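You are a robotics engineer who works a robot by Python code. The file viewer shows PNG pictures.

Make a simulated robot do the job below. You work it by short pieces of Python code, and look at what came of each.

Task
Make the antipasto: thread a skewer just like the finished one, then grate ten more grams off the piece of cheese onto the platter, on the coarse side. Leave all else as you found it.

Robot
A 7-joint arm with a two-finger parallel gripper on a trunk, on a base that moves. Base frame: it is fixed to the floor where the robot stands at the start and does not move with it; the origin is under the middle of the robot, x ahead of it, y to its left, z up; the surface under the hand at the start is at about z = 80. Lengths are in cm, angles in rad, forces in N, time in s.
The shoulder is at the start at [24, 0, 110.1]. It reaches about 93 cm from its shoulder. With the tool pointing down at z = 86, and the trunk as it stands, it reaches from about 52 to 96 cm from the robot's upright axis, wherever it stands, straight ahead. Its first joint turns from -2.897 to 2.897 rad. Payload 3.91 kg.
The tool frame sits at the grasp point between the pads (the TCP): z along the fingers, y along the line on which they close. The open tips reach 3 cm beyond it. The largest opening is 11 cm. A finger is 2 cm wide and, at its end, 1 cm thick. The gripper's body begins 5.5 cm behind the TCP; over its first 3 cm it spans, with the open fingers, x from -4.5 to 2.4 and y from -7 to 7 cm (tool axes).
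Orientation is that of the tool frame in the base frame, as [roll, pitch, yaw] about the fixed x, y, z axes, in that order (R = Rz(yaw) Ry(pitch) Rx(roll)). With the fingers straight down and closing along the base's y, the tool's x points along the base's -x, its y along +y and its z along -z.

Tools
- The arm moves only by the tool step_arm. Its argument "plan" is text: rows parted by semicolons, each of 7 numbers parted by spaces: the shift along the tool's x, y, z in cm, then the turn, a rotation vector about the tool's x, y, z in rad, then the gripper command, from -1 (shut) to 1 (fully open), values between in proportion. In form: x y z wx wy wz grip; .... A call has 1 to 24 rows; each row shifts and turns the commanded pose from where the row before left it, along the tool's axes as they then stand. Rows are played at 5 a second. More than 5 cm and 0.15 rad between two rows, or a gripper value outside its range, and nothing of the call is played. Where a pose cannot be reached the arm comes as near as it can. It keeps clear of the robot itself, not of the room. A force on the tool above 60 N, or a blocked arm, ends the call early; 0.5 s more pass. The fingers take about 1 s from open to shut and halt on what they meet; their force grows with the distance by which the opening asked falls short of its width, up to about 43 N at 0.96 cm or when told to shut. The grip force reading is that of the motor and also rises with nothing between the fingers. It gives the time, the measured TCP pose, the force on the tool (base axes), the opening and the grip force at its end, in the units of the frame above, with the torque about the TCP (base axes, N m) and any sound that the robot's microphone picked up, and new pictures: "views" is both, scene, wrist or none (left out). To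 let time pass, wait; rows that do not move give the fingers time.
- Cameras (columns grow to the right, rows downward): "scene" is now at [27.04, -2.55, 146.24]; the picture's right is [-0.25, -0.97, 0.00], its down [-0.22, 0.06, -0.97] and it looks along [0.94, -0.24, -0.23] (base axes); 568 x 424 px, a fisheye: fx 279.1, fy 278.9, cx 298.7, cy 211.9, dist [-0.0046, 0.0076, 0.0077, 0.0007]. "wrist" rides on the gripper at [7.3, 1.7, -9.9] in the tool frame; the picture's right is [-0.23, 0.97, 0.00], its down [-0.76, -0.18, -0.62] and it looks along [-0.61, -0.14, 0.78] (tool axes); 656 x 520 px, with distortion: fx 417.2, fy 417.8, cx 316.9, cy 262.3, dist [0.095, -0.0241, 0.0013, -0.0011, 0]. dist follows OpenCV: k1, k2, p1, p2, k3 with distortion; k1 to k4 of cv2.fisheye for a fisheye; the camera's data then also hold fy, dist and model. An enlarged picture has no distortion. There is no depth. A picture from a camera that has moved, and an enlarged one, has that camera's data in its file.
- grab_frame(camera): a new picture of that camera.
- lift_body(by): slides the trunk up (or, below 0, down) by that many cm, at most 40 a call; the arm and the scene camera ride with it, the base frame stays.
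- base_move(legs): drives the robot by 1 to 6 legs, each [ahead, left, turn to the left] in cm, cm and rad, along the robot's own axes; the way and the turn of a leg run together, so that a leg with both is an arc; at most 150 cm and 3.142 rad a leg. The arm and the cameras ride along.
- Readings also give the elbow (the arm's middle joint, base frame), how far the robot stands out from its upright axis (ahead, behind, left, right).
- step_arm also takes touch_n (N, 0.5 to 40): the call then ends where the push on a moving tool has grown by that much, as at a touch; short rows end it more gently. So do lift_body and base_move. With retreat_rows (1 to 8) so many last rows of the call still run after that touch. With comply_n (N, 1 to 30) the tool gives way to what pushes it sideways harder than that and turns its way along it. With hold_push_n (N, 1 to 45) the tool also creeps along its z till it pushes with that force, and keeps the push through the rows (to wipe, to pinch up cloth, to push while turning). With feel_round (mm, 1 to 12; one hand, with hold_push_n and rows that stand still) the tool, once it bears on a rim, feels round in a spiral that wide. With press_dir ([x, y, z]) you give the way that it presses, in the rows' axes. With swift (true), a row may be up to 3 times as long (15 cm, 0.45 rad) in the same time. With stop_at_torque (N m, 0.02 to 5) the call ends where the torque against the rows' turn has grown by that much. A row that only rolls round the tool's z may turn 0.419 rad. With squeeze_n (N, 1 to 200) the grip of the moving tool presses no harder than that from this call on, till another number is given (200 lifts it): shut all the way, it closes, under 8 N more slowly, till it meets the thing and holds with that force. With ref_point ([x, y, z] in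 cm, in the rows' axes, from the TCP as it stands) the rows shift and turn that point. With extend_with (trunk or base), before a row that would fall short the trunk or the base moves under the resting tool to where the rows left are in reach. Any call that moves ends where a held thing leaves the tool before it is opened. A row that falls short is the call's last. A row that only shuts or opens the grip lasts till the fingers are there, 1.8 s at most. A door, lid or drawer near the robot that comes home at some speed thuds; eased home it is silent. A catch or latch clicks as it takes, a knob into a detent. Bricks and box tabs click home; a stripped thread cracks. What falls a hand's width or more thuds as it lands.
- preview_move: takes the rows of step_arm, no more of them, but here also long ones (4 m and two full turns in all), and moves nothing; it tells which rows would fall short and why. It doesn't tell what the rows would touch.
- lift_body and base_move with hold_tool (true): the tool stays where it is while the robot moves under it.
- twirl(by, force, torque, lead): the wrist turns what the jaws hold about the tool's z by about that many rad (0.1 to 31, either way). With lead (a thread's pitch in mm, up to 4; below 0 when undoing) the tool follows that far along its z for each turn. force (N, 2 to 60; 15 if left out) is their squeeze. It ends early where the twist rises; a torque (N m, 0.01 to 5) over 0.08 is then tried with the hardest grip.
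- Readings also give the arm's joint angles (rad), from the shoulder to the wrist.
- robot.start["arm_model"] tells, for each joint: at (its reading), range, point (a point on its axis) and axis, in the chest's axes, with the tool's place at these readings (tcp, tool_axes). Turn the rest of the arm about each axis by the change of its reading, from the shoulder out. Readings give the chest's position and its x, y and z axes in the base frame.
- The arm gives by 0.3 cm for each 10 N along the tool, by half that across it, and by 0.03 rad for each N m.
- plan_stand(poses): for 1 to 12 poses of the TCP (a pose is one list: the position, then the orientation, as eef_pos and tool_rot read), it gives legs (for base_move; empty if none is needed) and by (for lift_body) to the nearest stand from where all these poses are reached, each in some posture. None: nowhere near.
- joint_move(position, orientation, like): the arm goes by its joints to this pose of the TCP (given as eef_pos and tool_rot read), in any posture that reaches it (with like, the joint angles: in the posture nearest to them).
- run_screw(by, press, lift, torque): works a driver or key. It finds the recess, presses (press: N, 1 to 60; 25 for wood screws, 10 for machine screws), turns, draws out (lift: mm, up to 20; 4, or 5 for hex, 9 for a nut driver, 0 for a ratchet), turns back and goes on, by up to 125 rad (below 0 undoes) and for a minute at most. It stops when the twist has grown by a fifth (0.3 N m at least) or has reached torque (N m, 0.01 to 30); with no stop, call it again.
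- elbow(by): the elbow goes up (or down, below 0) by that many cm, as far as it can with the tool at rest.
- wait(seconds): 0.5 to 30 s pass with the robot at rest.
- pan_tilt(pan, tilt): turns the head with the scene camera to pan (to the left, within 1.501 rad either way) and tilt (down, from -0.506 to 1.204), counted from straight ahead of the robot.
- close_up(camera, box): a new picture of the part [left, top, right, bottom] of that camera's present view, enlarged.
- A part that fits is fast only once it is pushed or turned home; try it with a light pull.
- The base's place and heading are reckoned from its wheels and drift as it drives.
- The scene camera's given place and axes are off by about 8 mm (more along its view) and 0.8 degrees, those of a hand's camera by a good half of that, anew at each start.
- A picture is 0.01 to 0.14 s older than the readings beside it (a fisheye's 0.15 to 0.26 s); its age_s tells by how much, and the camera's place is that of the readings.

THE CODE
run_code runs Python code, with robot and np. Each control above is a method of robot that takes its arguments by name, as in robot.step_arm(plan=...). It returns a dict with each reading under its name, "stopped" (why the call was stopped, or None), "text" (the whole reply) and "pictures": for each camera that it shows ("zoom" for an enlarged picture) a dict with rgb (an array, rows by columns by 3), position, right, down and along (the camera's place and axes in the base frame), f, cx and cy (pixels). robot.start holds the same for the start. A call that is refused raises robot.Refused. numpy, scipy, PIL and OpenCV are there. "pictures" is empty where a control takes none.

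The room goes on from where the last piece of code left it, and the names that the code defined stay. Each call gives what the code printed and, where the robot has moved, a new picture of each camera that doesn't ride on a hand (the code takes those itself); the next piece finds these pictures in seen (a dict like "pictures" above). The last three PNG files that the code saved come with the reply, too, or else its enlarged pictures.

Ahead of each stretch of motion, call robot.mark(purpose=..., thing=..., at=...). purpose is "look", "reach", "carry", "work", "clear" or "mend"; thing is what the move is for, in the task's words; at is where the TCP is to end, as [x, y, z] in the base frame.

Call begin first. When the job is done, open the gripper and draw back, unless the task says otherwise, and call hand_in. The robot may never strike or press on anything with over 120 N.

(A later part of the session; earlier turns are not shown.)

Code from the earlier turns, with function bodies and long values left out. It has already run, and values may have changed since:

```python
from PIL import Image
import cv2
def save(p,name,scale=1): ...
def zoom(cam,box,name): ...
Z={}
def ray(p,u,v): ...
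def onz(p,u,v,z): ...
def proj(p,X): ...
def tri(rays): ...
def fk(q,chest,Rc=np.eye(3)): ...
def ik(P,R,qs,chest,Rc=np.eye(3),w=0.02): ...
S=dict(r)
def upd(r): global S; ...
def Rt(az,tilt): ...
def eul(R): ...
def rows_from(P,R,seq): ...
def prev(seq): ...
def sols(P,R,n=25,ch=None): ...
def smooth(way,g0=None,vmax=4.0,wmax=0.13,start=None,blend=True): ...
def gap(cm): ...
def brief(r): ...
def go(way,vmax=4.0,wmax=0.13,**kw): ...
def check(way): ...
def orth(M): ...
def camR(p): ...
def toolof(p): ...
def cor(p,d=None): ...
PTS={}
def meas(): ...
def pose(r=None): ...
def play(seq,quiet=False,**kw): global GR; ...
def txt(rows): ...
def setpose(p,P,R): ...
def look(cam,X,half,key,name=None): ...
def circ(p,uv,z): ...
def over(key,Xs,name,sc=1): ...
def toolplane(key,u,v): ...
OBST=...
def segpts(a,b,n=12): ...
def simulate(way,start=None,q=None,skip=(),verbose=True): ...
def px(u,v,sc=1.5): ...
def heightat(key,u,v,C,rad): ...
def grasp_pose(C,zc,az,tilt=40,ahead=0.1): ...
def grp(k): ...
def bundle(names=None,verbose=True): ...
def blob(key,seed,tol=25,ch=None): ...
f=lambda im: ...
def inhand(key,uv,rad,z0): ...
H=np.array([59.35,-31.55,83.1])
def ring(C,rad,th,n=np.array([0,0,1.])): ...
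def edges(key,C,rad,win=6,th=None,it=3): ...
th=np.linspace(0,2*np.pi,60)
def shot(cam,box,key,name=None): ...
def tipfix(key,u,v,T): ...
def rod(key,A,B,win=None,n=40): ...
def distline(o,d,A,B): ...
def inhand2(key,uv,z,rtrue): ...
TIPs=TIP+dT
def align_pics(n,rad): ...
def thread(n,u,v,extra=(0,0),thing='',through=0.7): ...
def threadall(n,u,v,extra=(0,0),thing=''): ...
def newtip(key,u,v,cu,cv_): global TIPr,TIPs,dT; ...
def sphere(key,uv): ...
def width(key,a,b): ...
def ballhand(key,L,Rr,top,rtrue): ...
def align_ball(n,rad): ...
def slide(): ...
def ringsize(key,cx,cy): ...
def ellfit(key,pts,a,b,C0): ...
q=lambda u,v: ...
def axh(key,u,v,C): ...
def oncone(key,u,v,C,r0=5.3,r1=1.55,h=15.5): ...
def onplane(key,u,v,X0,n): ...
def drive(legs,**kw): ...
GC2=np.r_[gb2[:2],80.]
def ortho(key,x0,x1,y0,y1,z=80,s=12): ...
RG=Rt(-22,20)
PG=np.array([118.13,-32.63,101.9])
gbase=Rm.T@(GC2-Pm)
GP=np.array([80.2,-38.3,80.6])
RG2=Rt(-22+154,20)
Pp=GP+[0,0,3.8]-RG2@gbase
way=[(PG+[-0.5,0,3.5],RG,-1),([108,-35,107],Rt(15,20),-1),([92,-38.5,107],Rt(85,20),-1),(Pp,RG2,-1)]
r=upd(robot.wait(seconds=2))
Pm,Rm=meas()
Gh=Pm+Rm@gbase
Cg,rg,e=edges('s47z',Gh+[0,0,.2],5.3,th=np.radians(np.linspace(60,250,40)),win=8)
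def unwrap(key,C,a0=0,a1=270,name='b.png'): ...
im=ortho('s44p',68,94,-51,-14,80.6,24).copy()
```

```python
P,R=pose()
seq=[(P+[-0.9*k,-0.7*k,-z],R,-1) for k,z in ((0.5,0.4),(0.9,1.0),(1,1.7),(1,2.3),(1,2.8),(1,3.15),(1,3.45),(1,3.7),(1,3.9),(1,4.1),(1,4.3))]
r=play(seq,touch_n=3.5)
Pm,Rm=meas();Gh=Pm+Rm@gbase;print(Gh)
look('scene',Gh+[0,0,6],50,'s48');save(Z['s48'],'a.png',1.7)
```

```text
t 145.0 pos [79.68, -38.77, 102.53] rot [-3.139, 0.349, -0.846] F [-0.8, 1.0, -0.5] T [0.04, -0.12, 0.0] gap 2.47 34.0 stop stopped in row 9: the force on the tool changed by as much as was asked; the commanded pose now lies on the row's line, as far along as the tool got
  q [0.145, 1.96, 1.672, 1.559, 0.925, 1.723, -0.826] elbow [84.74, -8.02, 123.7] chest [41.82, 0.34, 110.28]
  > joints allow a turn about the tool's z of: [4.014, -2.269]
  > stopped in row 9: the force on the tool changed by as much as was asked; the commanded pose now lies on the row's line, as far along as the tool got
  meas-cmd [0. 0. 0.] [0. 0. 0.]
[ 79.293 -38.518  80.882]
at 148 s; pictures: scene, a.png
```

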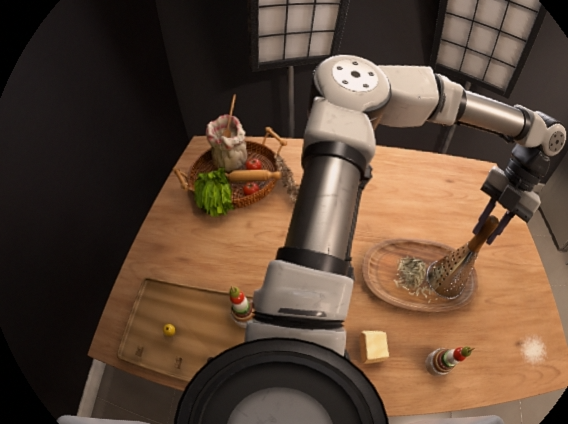

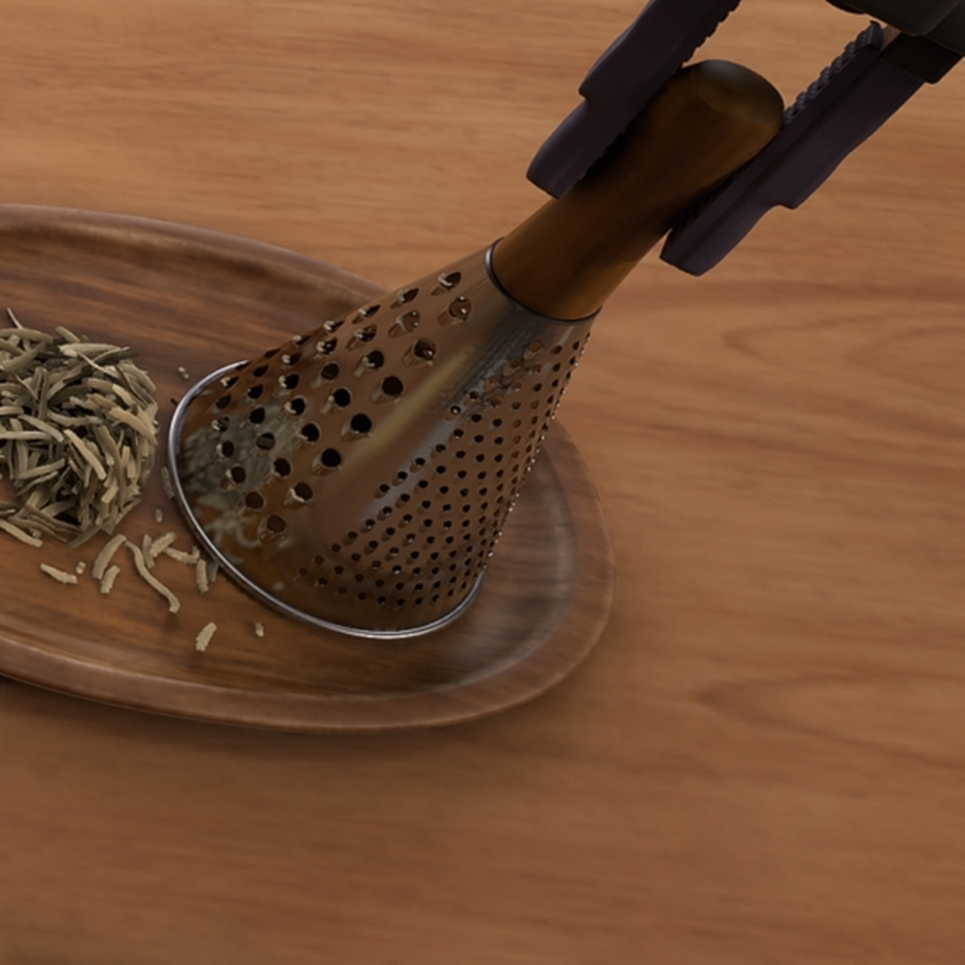

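```python
GP=np.array([79.45,-38.6,80.7])
OBST.update(gr=((79.45,-38.8),1.5,104.5),grb=((79.45,-38.8),3.6,88),grc=((79.45,-38.8),2.3,93))
P,R=pose()
def strokepose(G,az,h,off,edge,tilt):
    a=np.radians(az);hd=np.array([np.cos(a),np.sin(a),0]);Rr=Rt(az,-tilt)
    return G+hd*(5.35-3.75/14.6*h+off)+[0,0,h]-Rr@edge,Rr
for back_,tl in ((28,55),(25,50),(22,45),(28,50)):
    b=np.array([back_,0,0.]);Rc_=Rt(179,-tl);Pc=np.array([63.9,-17,82.7])-Rc_[:,2]*1.3;edge=Rc_.T@(np.array([68.3,-17,80])-Pc)
    way=[(P+[0,0,7],R,0),(np.array([58,-24,104])+b,Rt(160,-20),0),(Pc+[-2,0,7]+b,Rc_,0),(Pc+b,Rc_,0),(Pc+[2,0,8]+b,Rc_,0)]+[(strokepose(GP,78,h,o,edge,tl-14.4)[0]+b,Rt(78,-(tl-14.4)),0) for h,o in((11,5),(11,0),(3.5,0))]
    print(back_,tl);simulate(way[:4],skip=list(OBST));simulate(way,skip=list(OBST));prev(way)
```

```text
28 55
rows 17 err 0.0 elbow [ 86.171   9.282 117.264] min z 117.3 q [-0.33   1.826  2.24   2.427  2.715  1.574 -2.369] 
  {'table': (2.9, 'body')}
rows 36 err 0.0 elbow [ 86.807   8.977 107.119] min z 107.1 q [-0.337  1.487  1.613  1.231  1.032  1.09   1.057] 
  {'table': (4.8, 'body')}
every row is in reach
25 50
rows 16 err 0.96 elbow [ 84.943  14.837 108.992] min z 109.0 q [-0.496  1.582  2.076  2.487  2.741  1.701 -2.106] 
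  {'table': (3.6, 'body')}
rows 35 err 0.97 elbow [ 86.573  10.193 108.3  ] min z 108.3 q [-0.371  1.522  1.633  1.379  1.128  1.078  0.91 ] 
  {'table': (5.9, 'body')}
would fall short: row 3, 4 (row 3: joint 4 at its end (1 is at the shoulder); short by 5.6 cm and 0.227 rad; another posture of the arm reaches the last pose; with extend_with the robot looks for a place from which the rows are in reach)
22 45
rows 16 err 2.14 elbow [ 84.867  14.909 108.133] min z 102.8 q [-0.5    1.555  2.036  2.54   2.65   1.732 -2.103] 
  {'table': (4.3, 'body')}
rows 35 err 2.22 elbow [ 86.337  10.882 107.79 ] min z 103.6 q [-0.392  1.503  1.591  1.507  1.283  1.136  0.749] 
  {'table': (6.2, 'body')}
would fall short: row 3, 4, 5 (row 3: joint 4 at its end (1 is at the shoulder); short by 7.8 cm and 0.279 rad; another posture of the arm reaches the last pose; with extend_with the robot looks for a place from which the rows are in reach)
28 50
rows 16 err 0.0 elbow [ 85.64   10.62  117.981] min z 118.0 q [-0.374  1.842  2.184  2.422  2.625  1.488 -2.309] 
  {'table': (3.6, 'body')}
rows 35 err 0.0 elbow [ 87.146   8.04  109.091] min z 109.1 q [-0.309  1.547  1.665  1.23   1.043  1.097  1.013] 
  {'table': (5.9, 'body')}
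every row is in reach
at 156 s; pictures: scene
```

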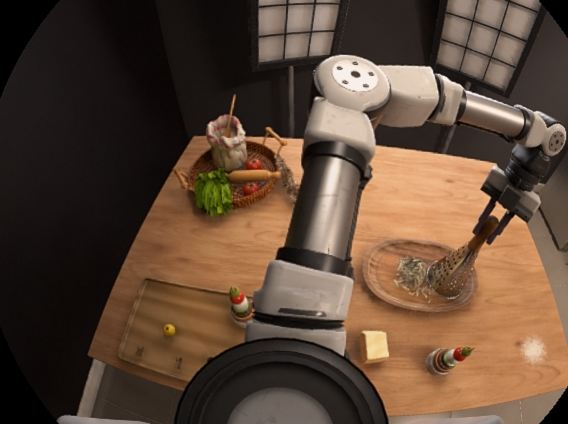

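```python
P,R=pose();g=gap(7)
robot.mark(purpose="clear",thing="grater",at=list(P+[0,0,8]))
r=play([(P-[0,0,0.1],R,-1),(P-[0,0,0.1],R,gap(5.5))]+smooth([(P+[0.3,-0.3,8],R,g)],g0=gap(5.5)))
look('scene',Gh+[0,0,6],50,'s49');save(Z['s49'],'a.png',1.7)
shot('wrist',None,'w49','b.png');
```

```text
t 158.6 pos [79.93, -39.17, 110.31] rot [3.139, 0.349, -0.845] F [-0.5, 0.1, -1.1] T [-0.02, -0.01, -0.03] gap 7.06 0.0 stop None
  q [0.164, 2.047, 1.595, 1.445, 0.845, 1.855, -0.805] elbow [82.86, -8.29, 126.67] chest [41.82, 0.34, 110.28]
  > joints allow a turn about the tool's z of: [3.84, -2.269]
  meas-cmd [-0.063 -0.044 -0.141] [-0.002  0.002  0.003]
at 159 s; pictures: scene, a.png, b.png
```

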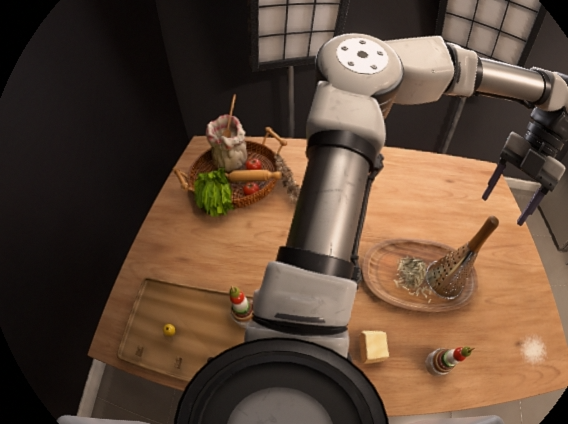

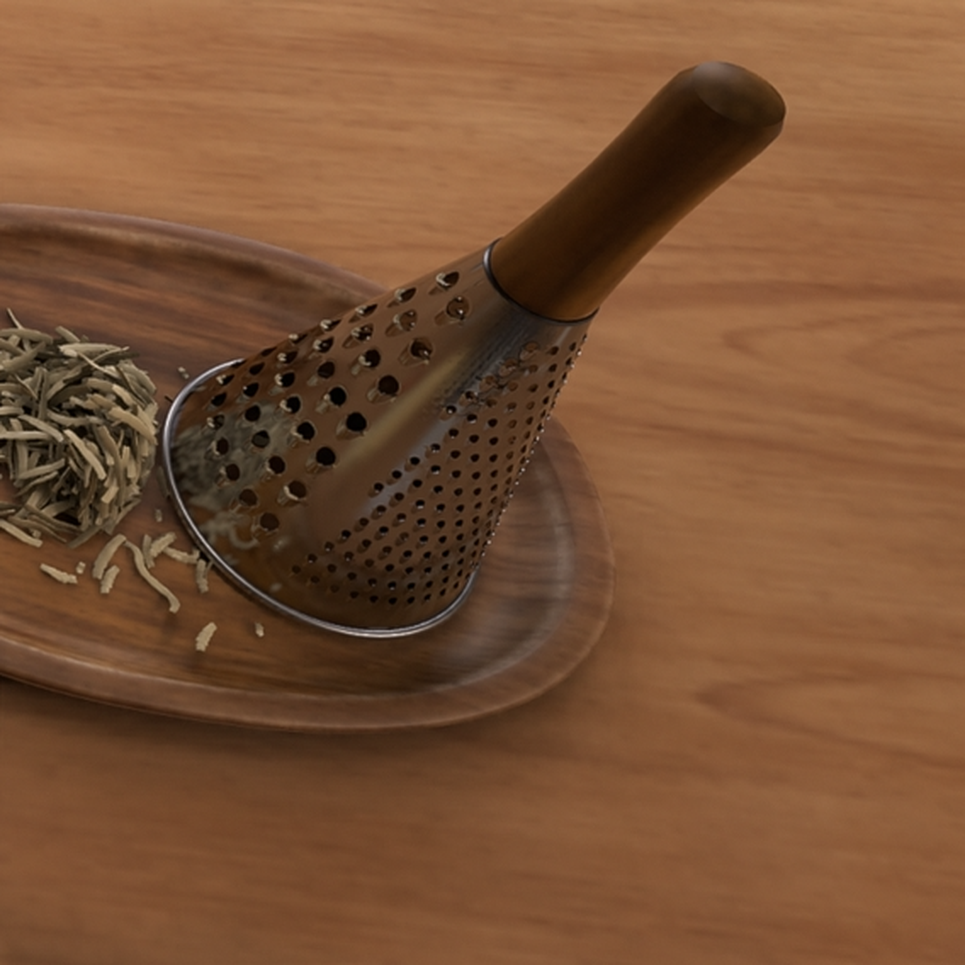

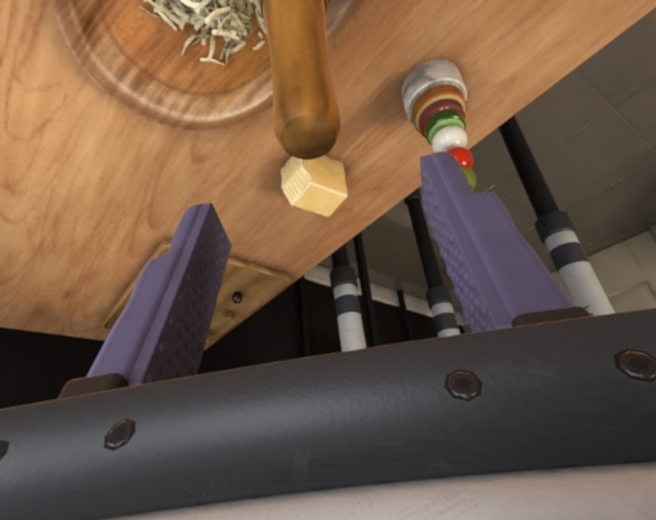

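```python
look('wrist',[65.5,-16.6,82.7],55,'w49c');save(Z['w49c'],'a.png',1.5)
look('scene',[65,-16.6,82.7],24,'s49c')
Cg,rg,e=edges('s49',[79.6,-38.5,80.9],5.3,th=np.radians(np.linspace(60,230,40)),win=8);print(Cg,rg,e)
Rc_=Rt(179,-50);Pc=np.array([62.7,-17,83.8])
robot.mark(purpose="reach",thing="piece of cheese",at=list(Pc))
r=drive([[-28.5,0,0]])
r=upd(robot.wait(seconds=0.5))
shot('scene',None,'s50f');over('s50f',[PTS['yel'],H,TIPs,[62.05,-14.9,85.25],[67.2,-19,85.25]],'b.png',1.7)
```

```text
[ 79.827 -38.654  80.9  ] 5.281637997139919 0.12936931607020435
t 161.2 pos [51.41, -39.23, 110.37] rot [3.141, 0.349, -0.843] F [0.7, 0.1, -0.2] T [0.02, -0.01, 0.01] gap 7.06 0.0 stop None
  q [0.164, 2.047, 1.595, 1.445, 0.845, 1.855, -0.805] elbow [54.19, -8.33, 126.9] chest [13.2, 0.09, 110.25]
  base [27.88   0.39   0.002] [-0.82, -0.16, 0.003] [63.7, 34.0, 34.0, 51.3]
at 162 s; pictures: scene, a.png, b.png
```

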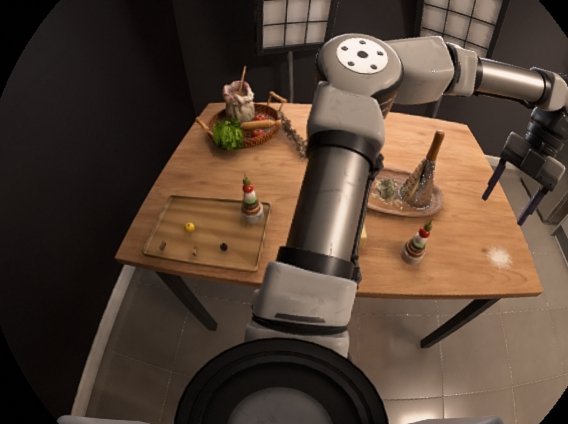

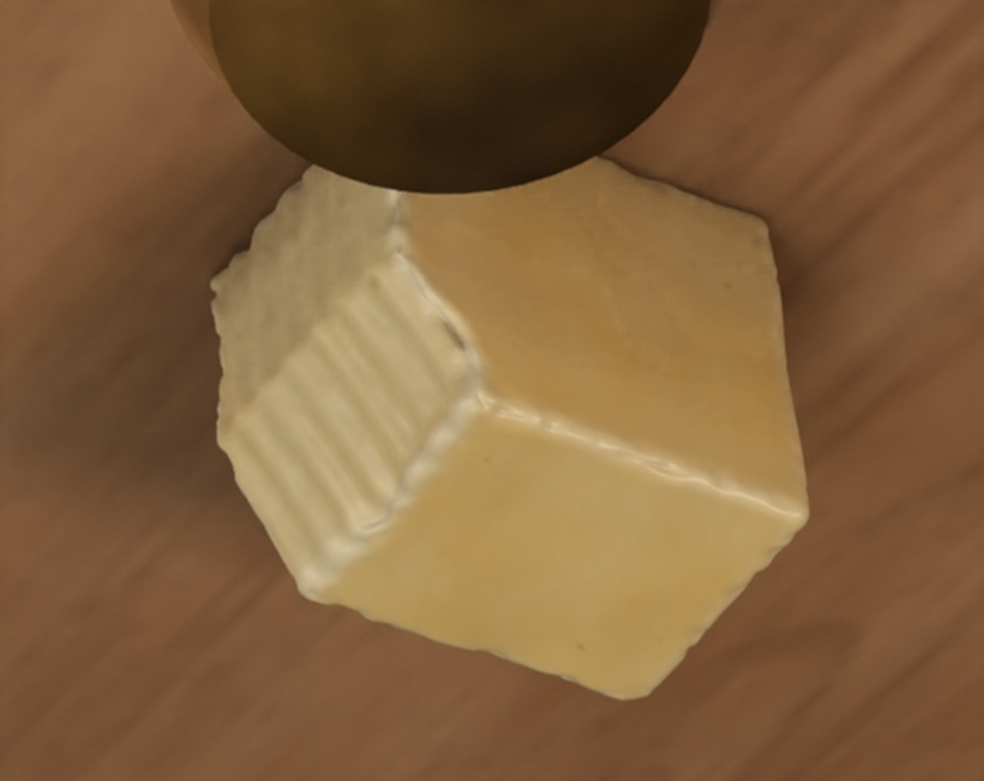

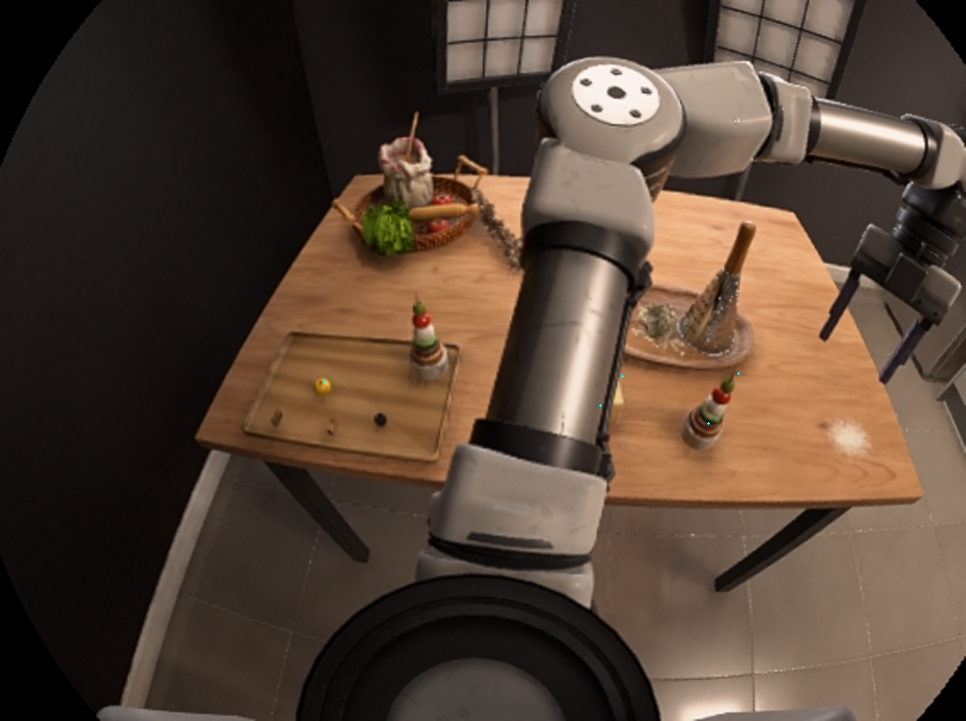

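```python
g=gap(7.5);Pc=np.array([62.7,-16.5,83.8])
OBST['sk']=((59.1,-30.9),1.5,95.8)
way=[([56,-25,105],Rt(158,-18),g),(Pc+[-2.5,0,7.5],Rc_,g)]
simulate(way+[(Pc,Rc_,g)]);prev(way+[(Pc,Rc_,g)])
```

```text
rows 15 err 0.0 elbow [ 56.603  11.388 118.271] min z 118.3 q [-0.404  1.851  2.178  2.427  2.632  1.47  -2.293] 
  {'cheese': (-0.3, 'fing'), 'sk': (3.0, 'fing'), 'hold': (6.3, 'body'), 'table': (3.9, 'body')}
every row is in reach
at 162 s; pictures: scene
```

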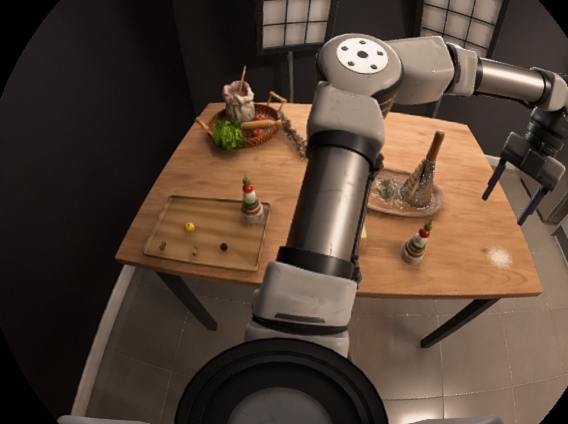

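```python
way=[([56,-21,106],Rt(160,-22),g),(Pc+[-2.5,0,7.5],Rc_,g)]
simulate(way+[(Pc,Rc_,g)],skip=('cheese',))
P,R=pose();t=robot.preview_move(plan=txt(rows_from(P,R,way+[(Pc,Rc_,g)])))['text'];print(t);assert t.startswith('every')
r=play(smooth(way)+[way[-1]]*2)
CH=np.array([[x,y,z] for y in(-14.9,-19.05) for x,z in((62.1,80),(68.3,80),(68.3,83),(67.2,85.25),(62.1,85.25))])
look('wrist',[65,-16.5,83],130,'w51');over('w51',CH+[0,.45,0],'a.png',1.5)
look('scene',GP+[0,3,8],55,'s51');save(Z['s51'],'b.png',1.5)
```

```text
rows 15 err 0.0 elbow [ 56.573  12.026 117.431] min z 117.4 q [-0.421  1.826  2.162  2.427  2.641  1.485 -2.266] 
  {'sk': (5.3, 'fing'), 'hold': (6.3, 'body'), 'table': (3.9, 'body')}
every row is in reach
t 164.9 pos [59.97, -16.45, 91.09] rot [3.136, -0.873, -0.01] F [0.0, -0.9, -0.3] T [-0.01, -0.01, -0.01] gap 7.36 0.1 stop None
  q [-0.545, 1.812, 1.881, 2.56, 2.477, 1.621, -2.119] elbow [55.11, 15.67, 117.53] chest [13.18, 0.08, 110.21]
  > mean force: [0.1, -0.27, -0.06]
  > joints allow a turn about the tool's z of: [5.411, -1.571]
  meas-cmd [-0.252  0.023 -0.206] [-0.003  0.     0.003]
at 165 s; pictures: scene, a.png, b.png
```

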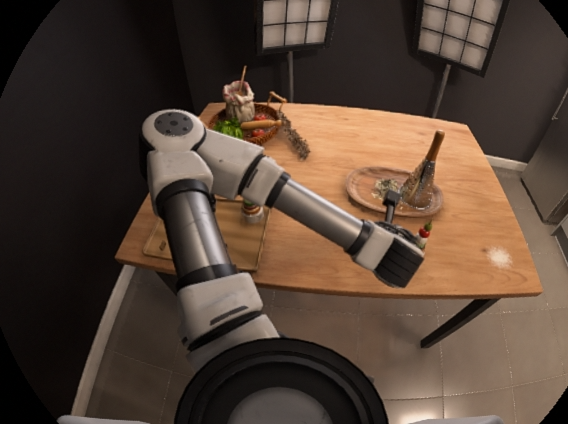

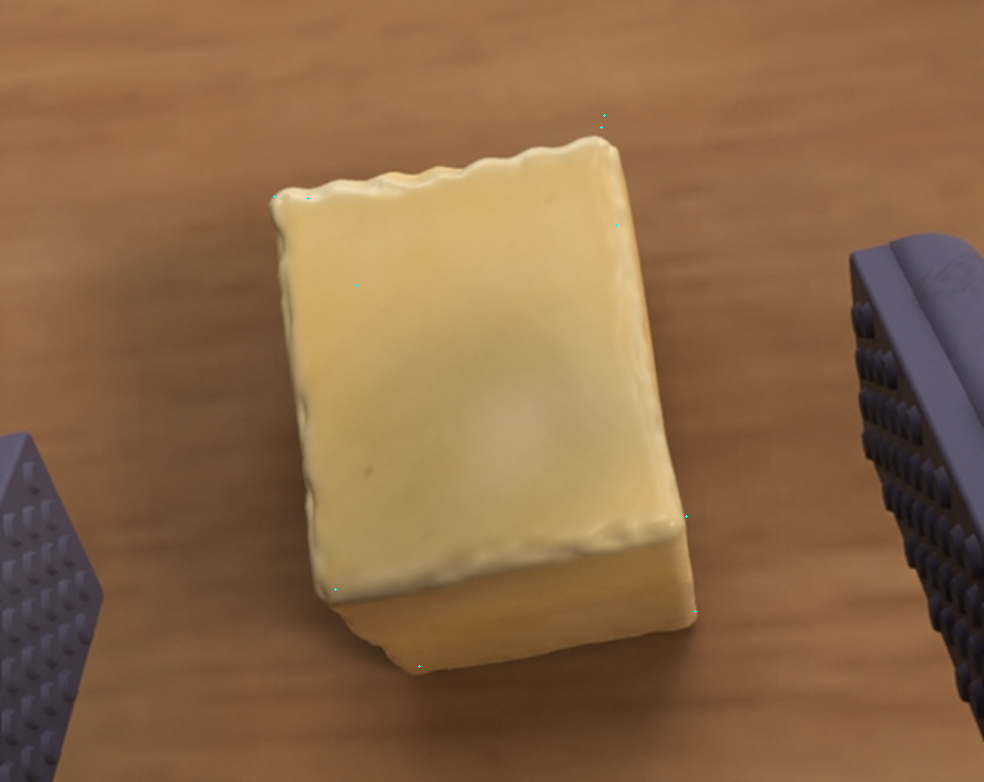

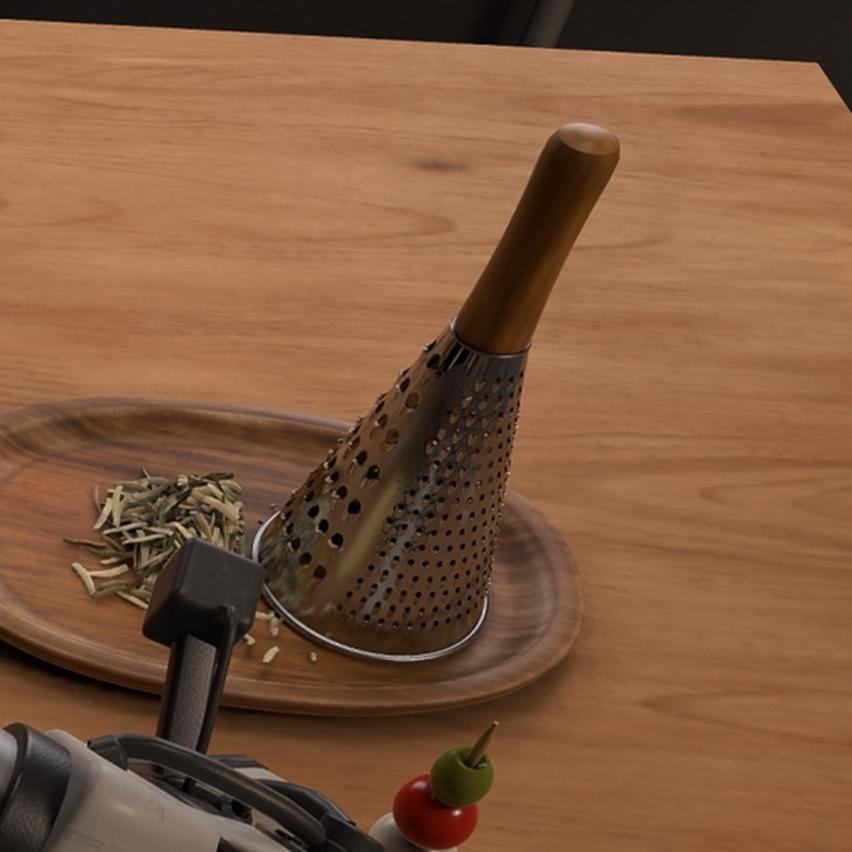

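```python
c=cor('w51');top=[onz(c,*px(*a),85.2) for a in [(270,197),(616,140),(684,530),(319,600)]];print(top,[onz(c,*px(*a),80) for a in [(410,675),(697,624)]])
def weigh(n=1,s=30):
    o=[]
    for i in range(n):
        r=upd(robot.wait(seconds=s));l=[x for x in r['text'].split('\n') if x.startswith('mean')];o.append(eval(l[0].split(':')[1]))
        if i==0:print(l)
    o=np.array(o);print(o.T,o.mean(0));return o
T0=weigh(3,15)
```

```text
[array([ 67.223, -14.387,  85.2  ]), array([ 66.873, -18.686,  85.2  ]), array([ 61.955, -18.547,  85.2  ]), array([ 62.017, -14.226,  85.2  ])] [array([ 61.99 , -14.295,  80.   ]), array([ 61.904, -18.592,  80.   ])]
['mean force: [0.02, -0.04, 0.01]']
[[ 0.02  0.   -0.04]
 [-0.04 -0.03 -0.03]
 [ 0.01  0.02 -0.05]] [-0.007 -0.033 -0.007]
at 210 s; pictures: scene
```

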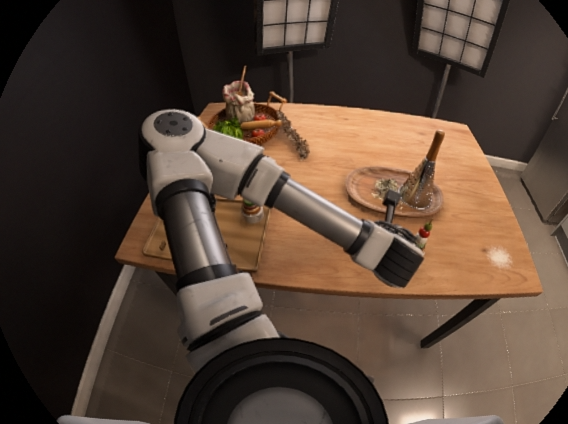

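```python
import time
Cg,rg,e=edges('s51',[79.7,-38.5,80.9],5.3,th=np.radians(np.linspace(100,230,40)),win=8);print(Cg,rg,e)
print('top',onz(cor('s51'),*px(586,138),104.3))
Rc_=Rt(178.4,-50);Pc=np.array([62.8,-16.43,83.9])
r=play(smooth([(Pc,Rc_,gap(6))],vmax=2.5)+[(Pc,Rc_,gap(6)),(Pc,Rc_,-1),(Pc,Rc_,-1)],squeeze_n=22)
look('wrist',[65,-16.5,84],170,'w52');save(Z['w52'],'a.png',1.5)
assert 3.9<S['finger_gap']<4.5
CHW=np.array([[x+dx,y-0.028*(x-62),z] for y,dx in((-14.26,0),(-18.56,-0.1)) for x,z in((62.0,80),(68.25,80),(68.25,83),(67.15,85.22),(62.0,85.22))])
Pm,Rm=meas();CHT=(CHW-Pm)@Rm;edge=(CHT[1]+CHT[6])/2;print(Pm,edge)
PCH,RCH=pose()
GP=np.r_[Cg[:2],80.7];AZ=77;TL=50-14.4
Ps,Rs=strokepose(GP,AZ,10.0,2.5,edge,TL)
way=[(Pc+[0.5,0,6],Rc_,-1),([73,-20,95],Rt(130,-44),-1),(Ps+[0,3,0.5],Rt(85,-TL),-1),(Ps,Rs,-1)]
simulate(way,skip=('cheese',));P,R=pose();t=robot.preview_move(plan=txt(rows_from(P,R,way)))['text'];print(t);assert t.startswith('every')
robot.mark(purpose="carry",thing="piece of cheese",at=list(Ps))
r=play(smooth(way)+[way[-1]]*2)
shot('wrist',None,'w53','b.png')
look('scene',GP+[0,4,10],45,'s53');Pm,Rm=Z['s53']['tcp'];over('s53',Pm+CHT@Rm.T,'c.png',1.7)
```

```text
[ 79.771 -38.544  80.9  ] 5.2441681144964685 0.09484069368864441
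top [ 79.942 -38.821 104.3  ]
t 212.8 pos [62.56, -16.46, 83.69] rot [-3.141, -0.872, -0.028] F [-0.2, -0.5, -0.5] T [0.0, -0.01, -0.04] gap 4.39 20.4 stop None
  q [-0.503, 1.703, 2.103, 2.429, 2.7, 1.543, -2.136] elbow [56.04, 14.95, 113.04] chest [13.18, 0.09, 110.24]
  > mean force: [-0.07, 0.17, -0.09]
  > joints allow a turn about the tool's z of: [5.585, -1.222]
  meas-cmd [-0.276 -0.015 -0.272] [-0. -0. -0.]
[ 62.524 -16.445  83.628] [ 0.87  -0.019  6.681]
rows 17 err 0.0 elbow [ 58.509   7.698 111.941] min z 111.9 q [-0.305  1.619  1.586  1.169  0.998  1.224  1.03 ] 
  {'sk': (6.0, 'body'), 'hold': (6.9, 'body'), 'gr': (6.4, 'fing'), 'grb': (6.9, 'fing'), 'grc': (5.7, 'fing'), 'table': (5.9, 'body')}
every row is in reach
t 217.0 pos [81.9, -28.95, 95.25] rot [3.141, -0.627, -1.793] F [-0.9, 0.0, -2.6] T [0.02, 0.02, 0.02] gap 4.4 21.4 stop None
  q [-0.309, 1.597, 1.564, 1.178, 1.028, 1.227, 1.018] elbow [58.62, 7.93, 111.26] chest [13.19, 0.07, 110.27]
  > mean force: [-0.17, 0.0, -1.43]
  > joints allow a turn about the tool's z of: [1.92, -4.538]
  meas-cmd [-0.146 -0.082 -0.36 ] [-0.006  0.001  0.004]
at 217 s; pictures: scene, a.png, b.png, c.png
```

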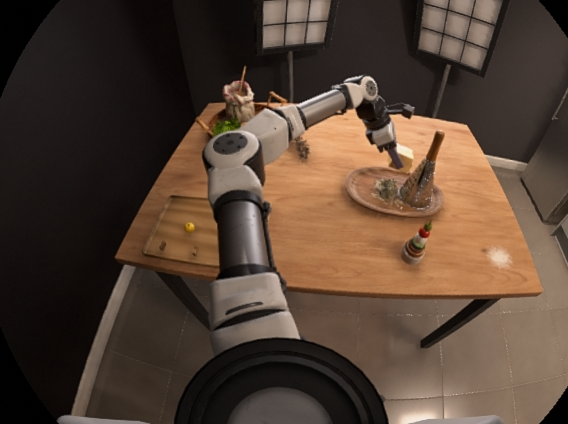

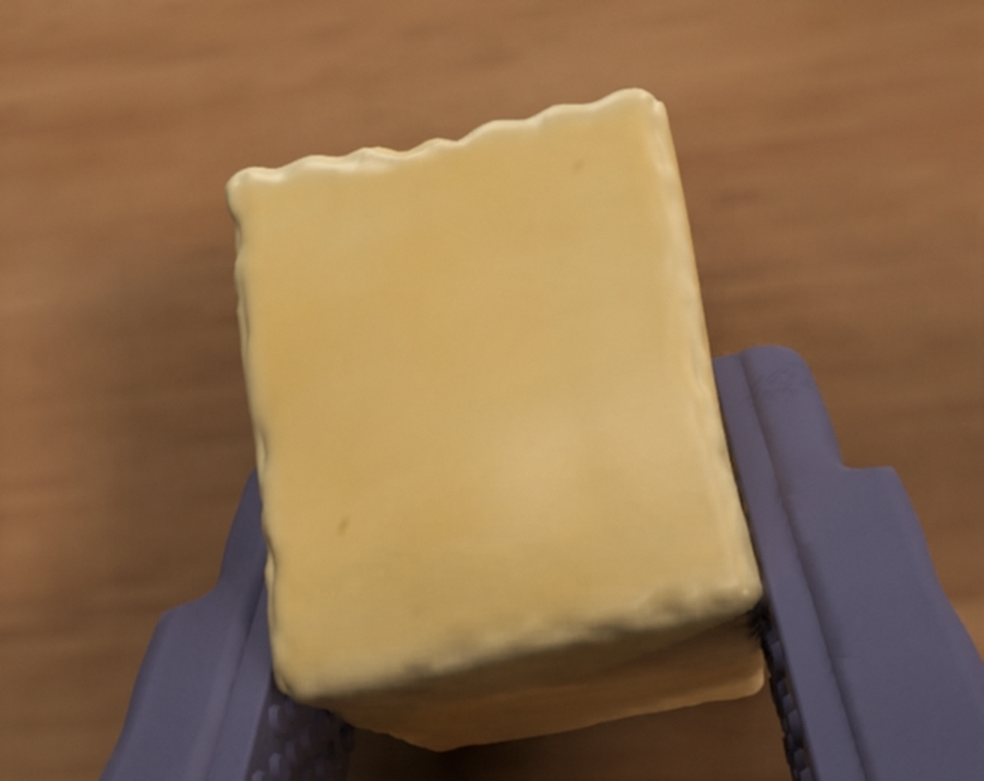

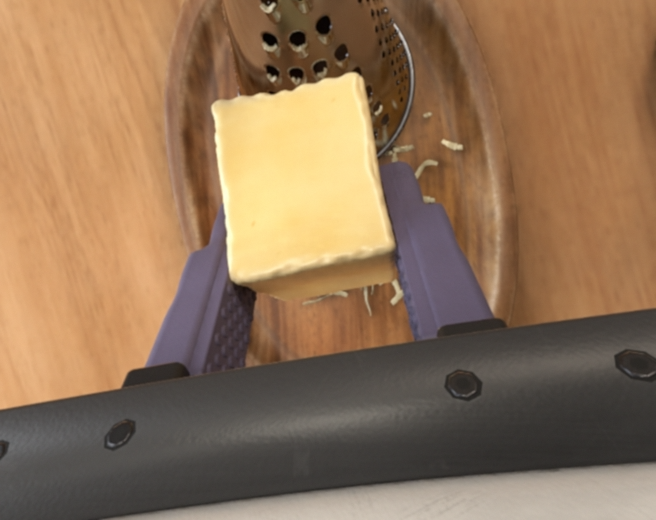

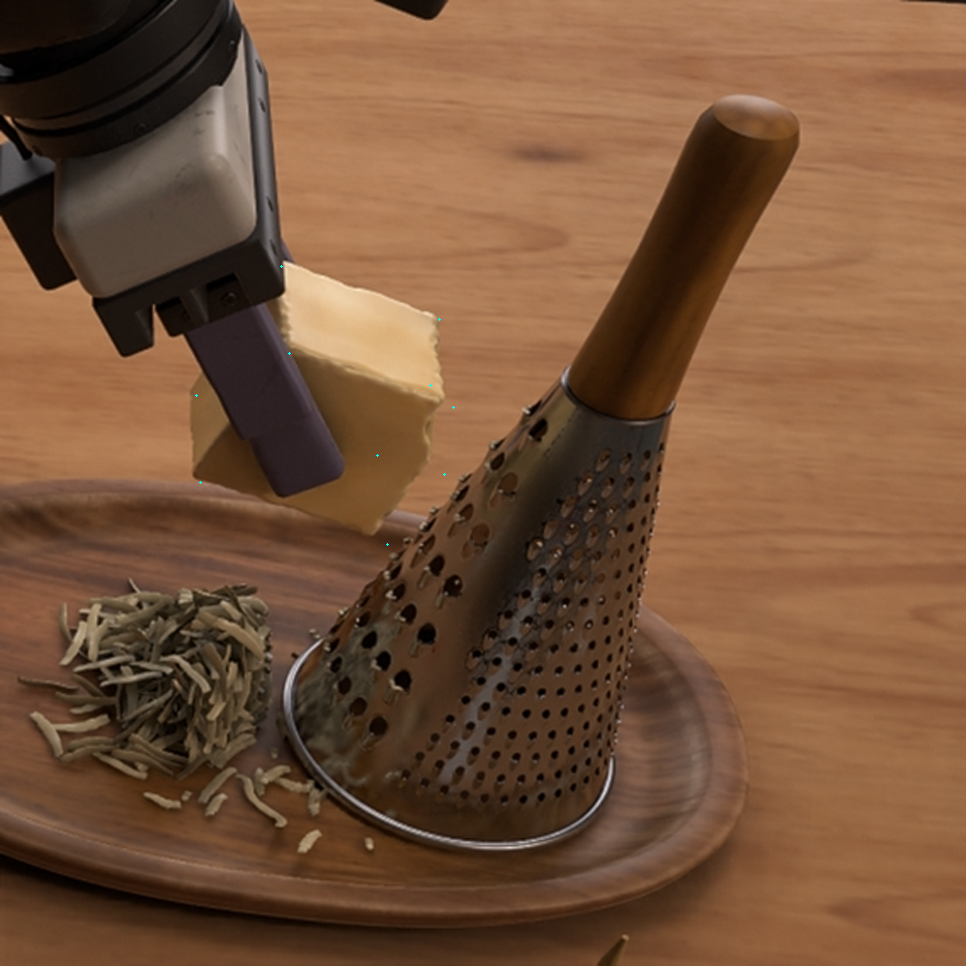

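```python
t0=time.time();W0_=weigh(6,30);print(time.time()-t0)
BOXC=[384,132,432,184];BOXG=[364,122,454,222];BOXW=[170,0,450,310]
shot('scene',BOXC,'c0');save(Z['c0'],'a.png',1.7)
shot('scene',BOXG,'g0')
shot('wrist',BOXW,'v0');Pm,Rm=Z['v0']['tcp'];hd=np.array([np.cos(np.radians(AZ)),np.sin(np.radians(AZ)),0])
over('v0',np.r_[Pm+CHT@Rm.T,ring(GP+[0,0,.2],5.3,th),[GP+hd*(5.35-3.75/14.6*h)+[0,0,h] for h in range(15)]],'b.png',1.5)
unwrap('g0',GP,name='c.png')
print(Z['c0']['f'])
```

```text
['mean force: [0.01, 0.08, -1.48]']
[[ 0.01  0.01 -0.03  0.01 -0.01 -0.01]
 [ 0.08  0.02  0.02  0.   -0.03  0.02]
 [-1.48 -1.52 -1.53 -1.5  -1.5  -1.53]] [-0.003  0.018 -1.51 ]
163.16838479042053
2118.9
at 397 s; pictures: scene, a.png, b.png, c.png
```

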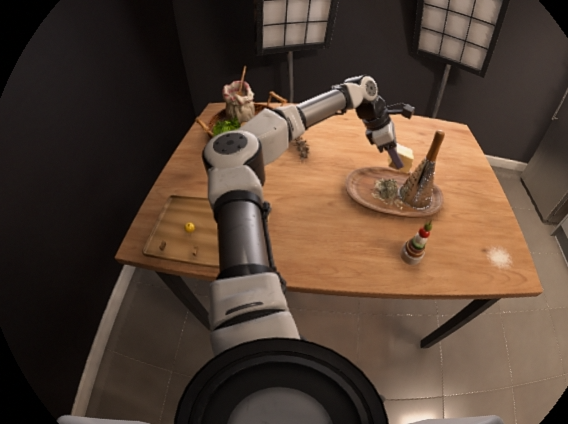

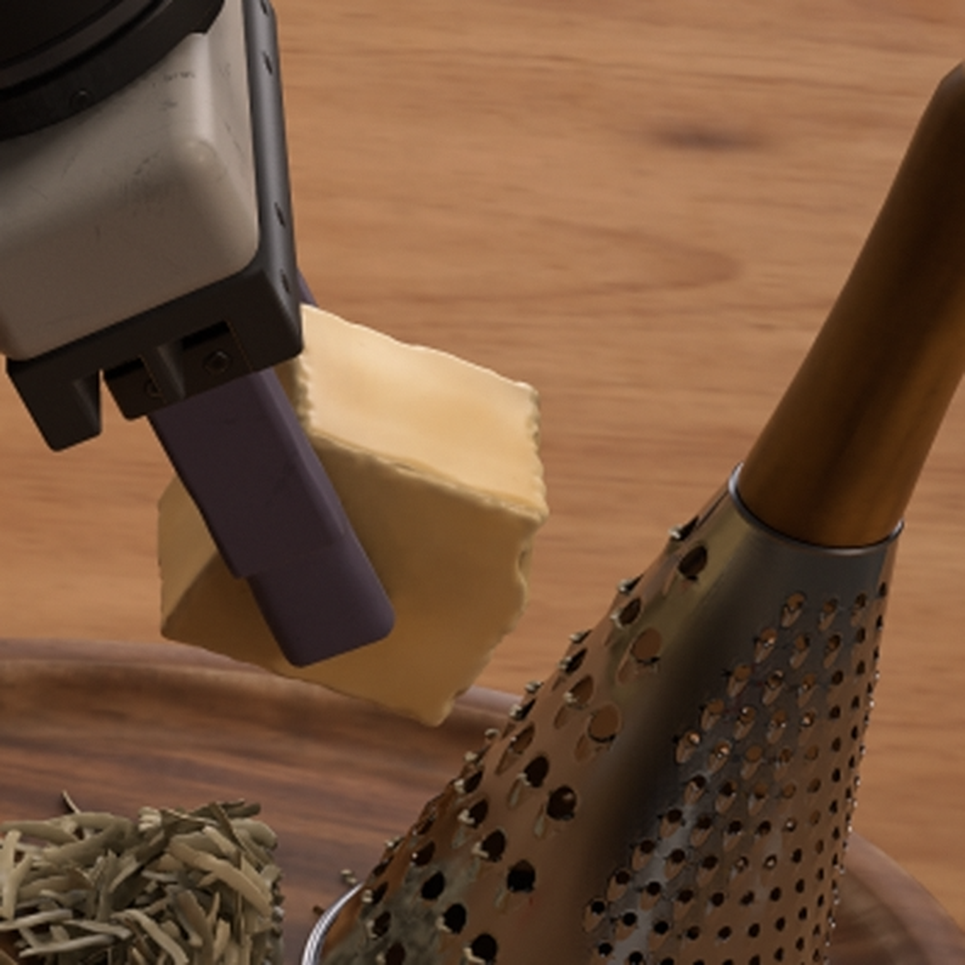

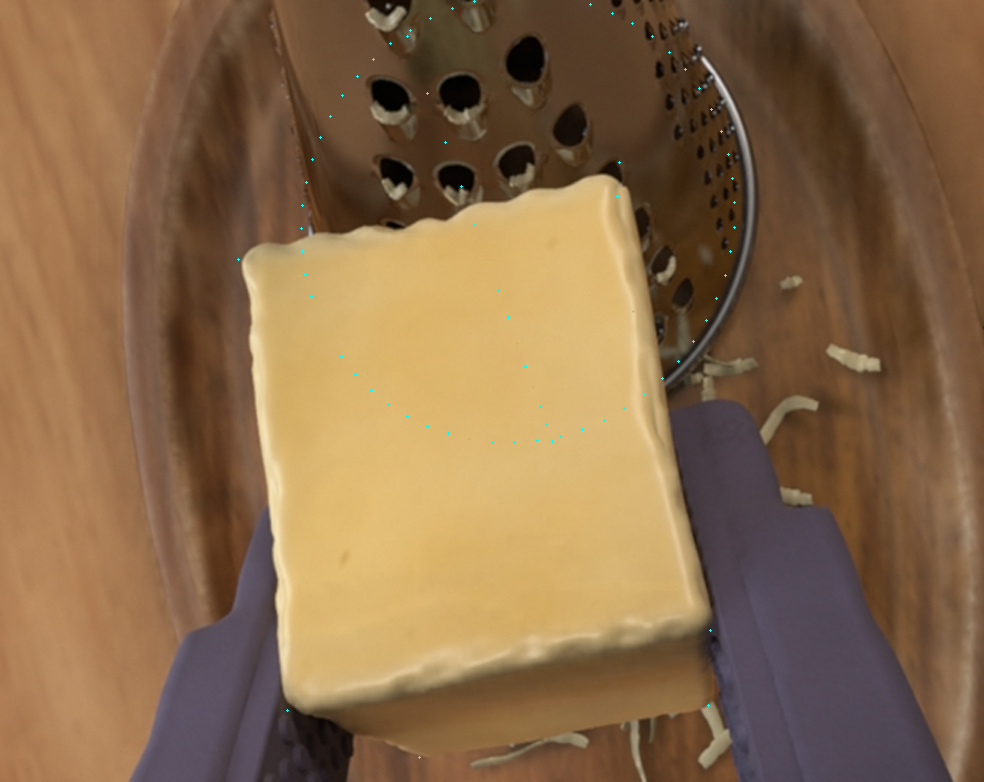

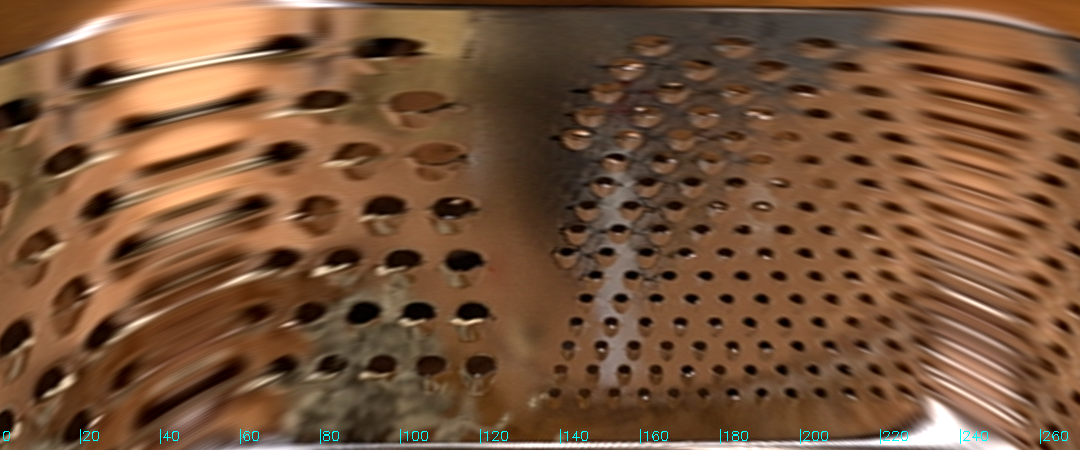

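```python
GPc=np.array([79.65,-38.45,81.05]);SL=3.75/14.6
def sp(h,off): return strokepose(GPc,AZ,h,off,edge,TL)[0]
def hoff(P):
    e=P+Rs@edge-GPc;return round(e[2],2),round(e@hd-(5.35-SL*e[2]),2),round(e@np.cross([0,0,1],hd),2)
nrm=(hd+[0,0,SL])/np.hypot(1,SL);upv=(np.array([0,0,1.])-SL*hd)/np.hypot(1,SL)
def NT(F): F=np.array(F)+[0,0,1.5];return round(F@nrm,2),round(F@upv,2)
robot.mark(purpose="work",thing="cheese on the grater's coarse side",at=list(sp(4,0)))
seq=[(sp(10,1.8),Rs,-1)]+[(sp(10-d,1.0-SL*d),Rs,-1) for d in np.arange(0.0,6.1,0.4)]
r=play(seq,touch_n=2.5);print(hoff(meas()[0]+[0.15,0.08,0.36]),NT(r['contact_force']))
shot('scene',BOXG,'g1');save(Z['g1'],'a.png',1.7)
shot('wrist',BOXW,'v1');save(Z['v1'],'b.png',1.5)
```

```text
t 401.6 pos [81.32, -30.31, 89.71] rot [3.141, -0.627, -1.791] F [0.4, 0.3, -1.2] T [0.02, -0.01, 0.02] gap 4.39 20.7 stop None
  q [-0.288, 1.52, 1.607, 1.182, 1.077, 1.152, 1.03] elbow [58.53, 7.51, 108.25] chest [13.19, 0.08, 110.27]
  > joints allow a turn about the tool's z of: [1.92, -4.538]
  meas-cmd [-0.166 -0.064 -0.264] [-0.006  0.     0.005]
(np.float64(4.09), np.float64(-0.51), np.float64(0.02)) (np.float64(0.44), np.float64(0.2))
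at 405 s; pictures: scene, a.png, b.png
```

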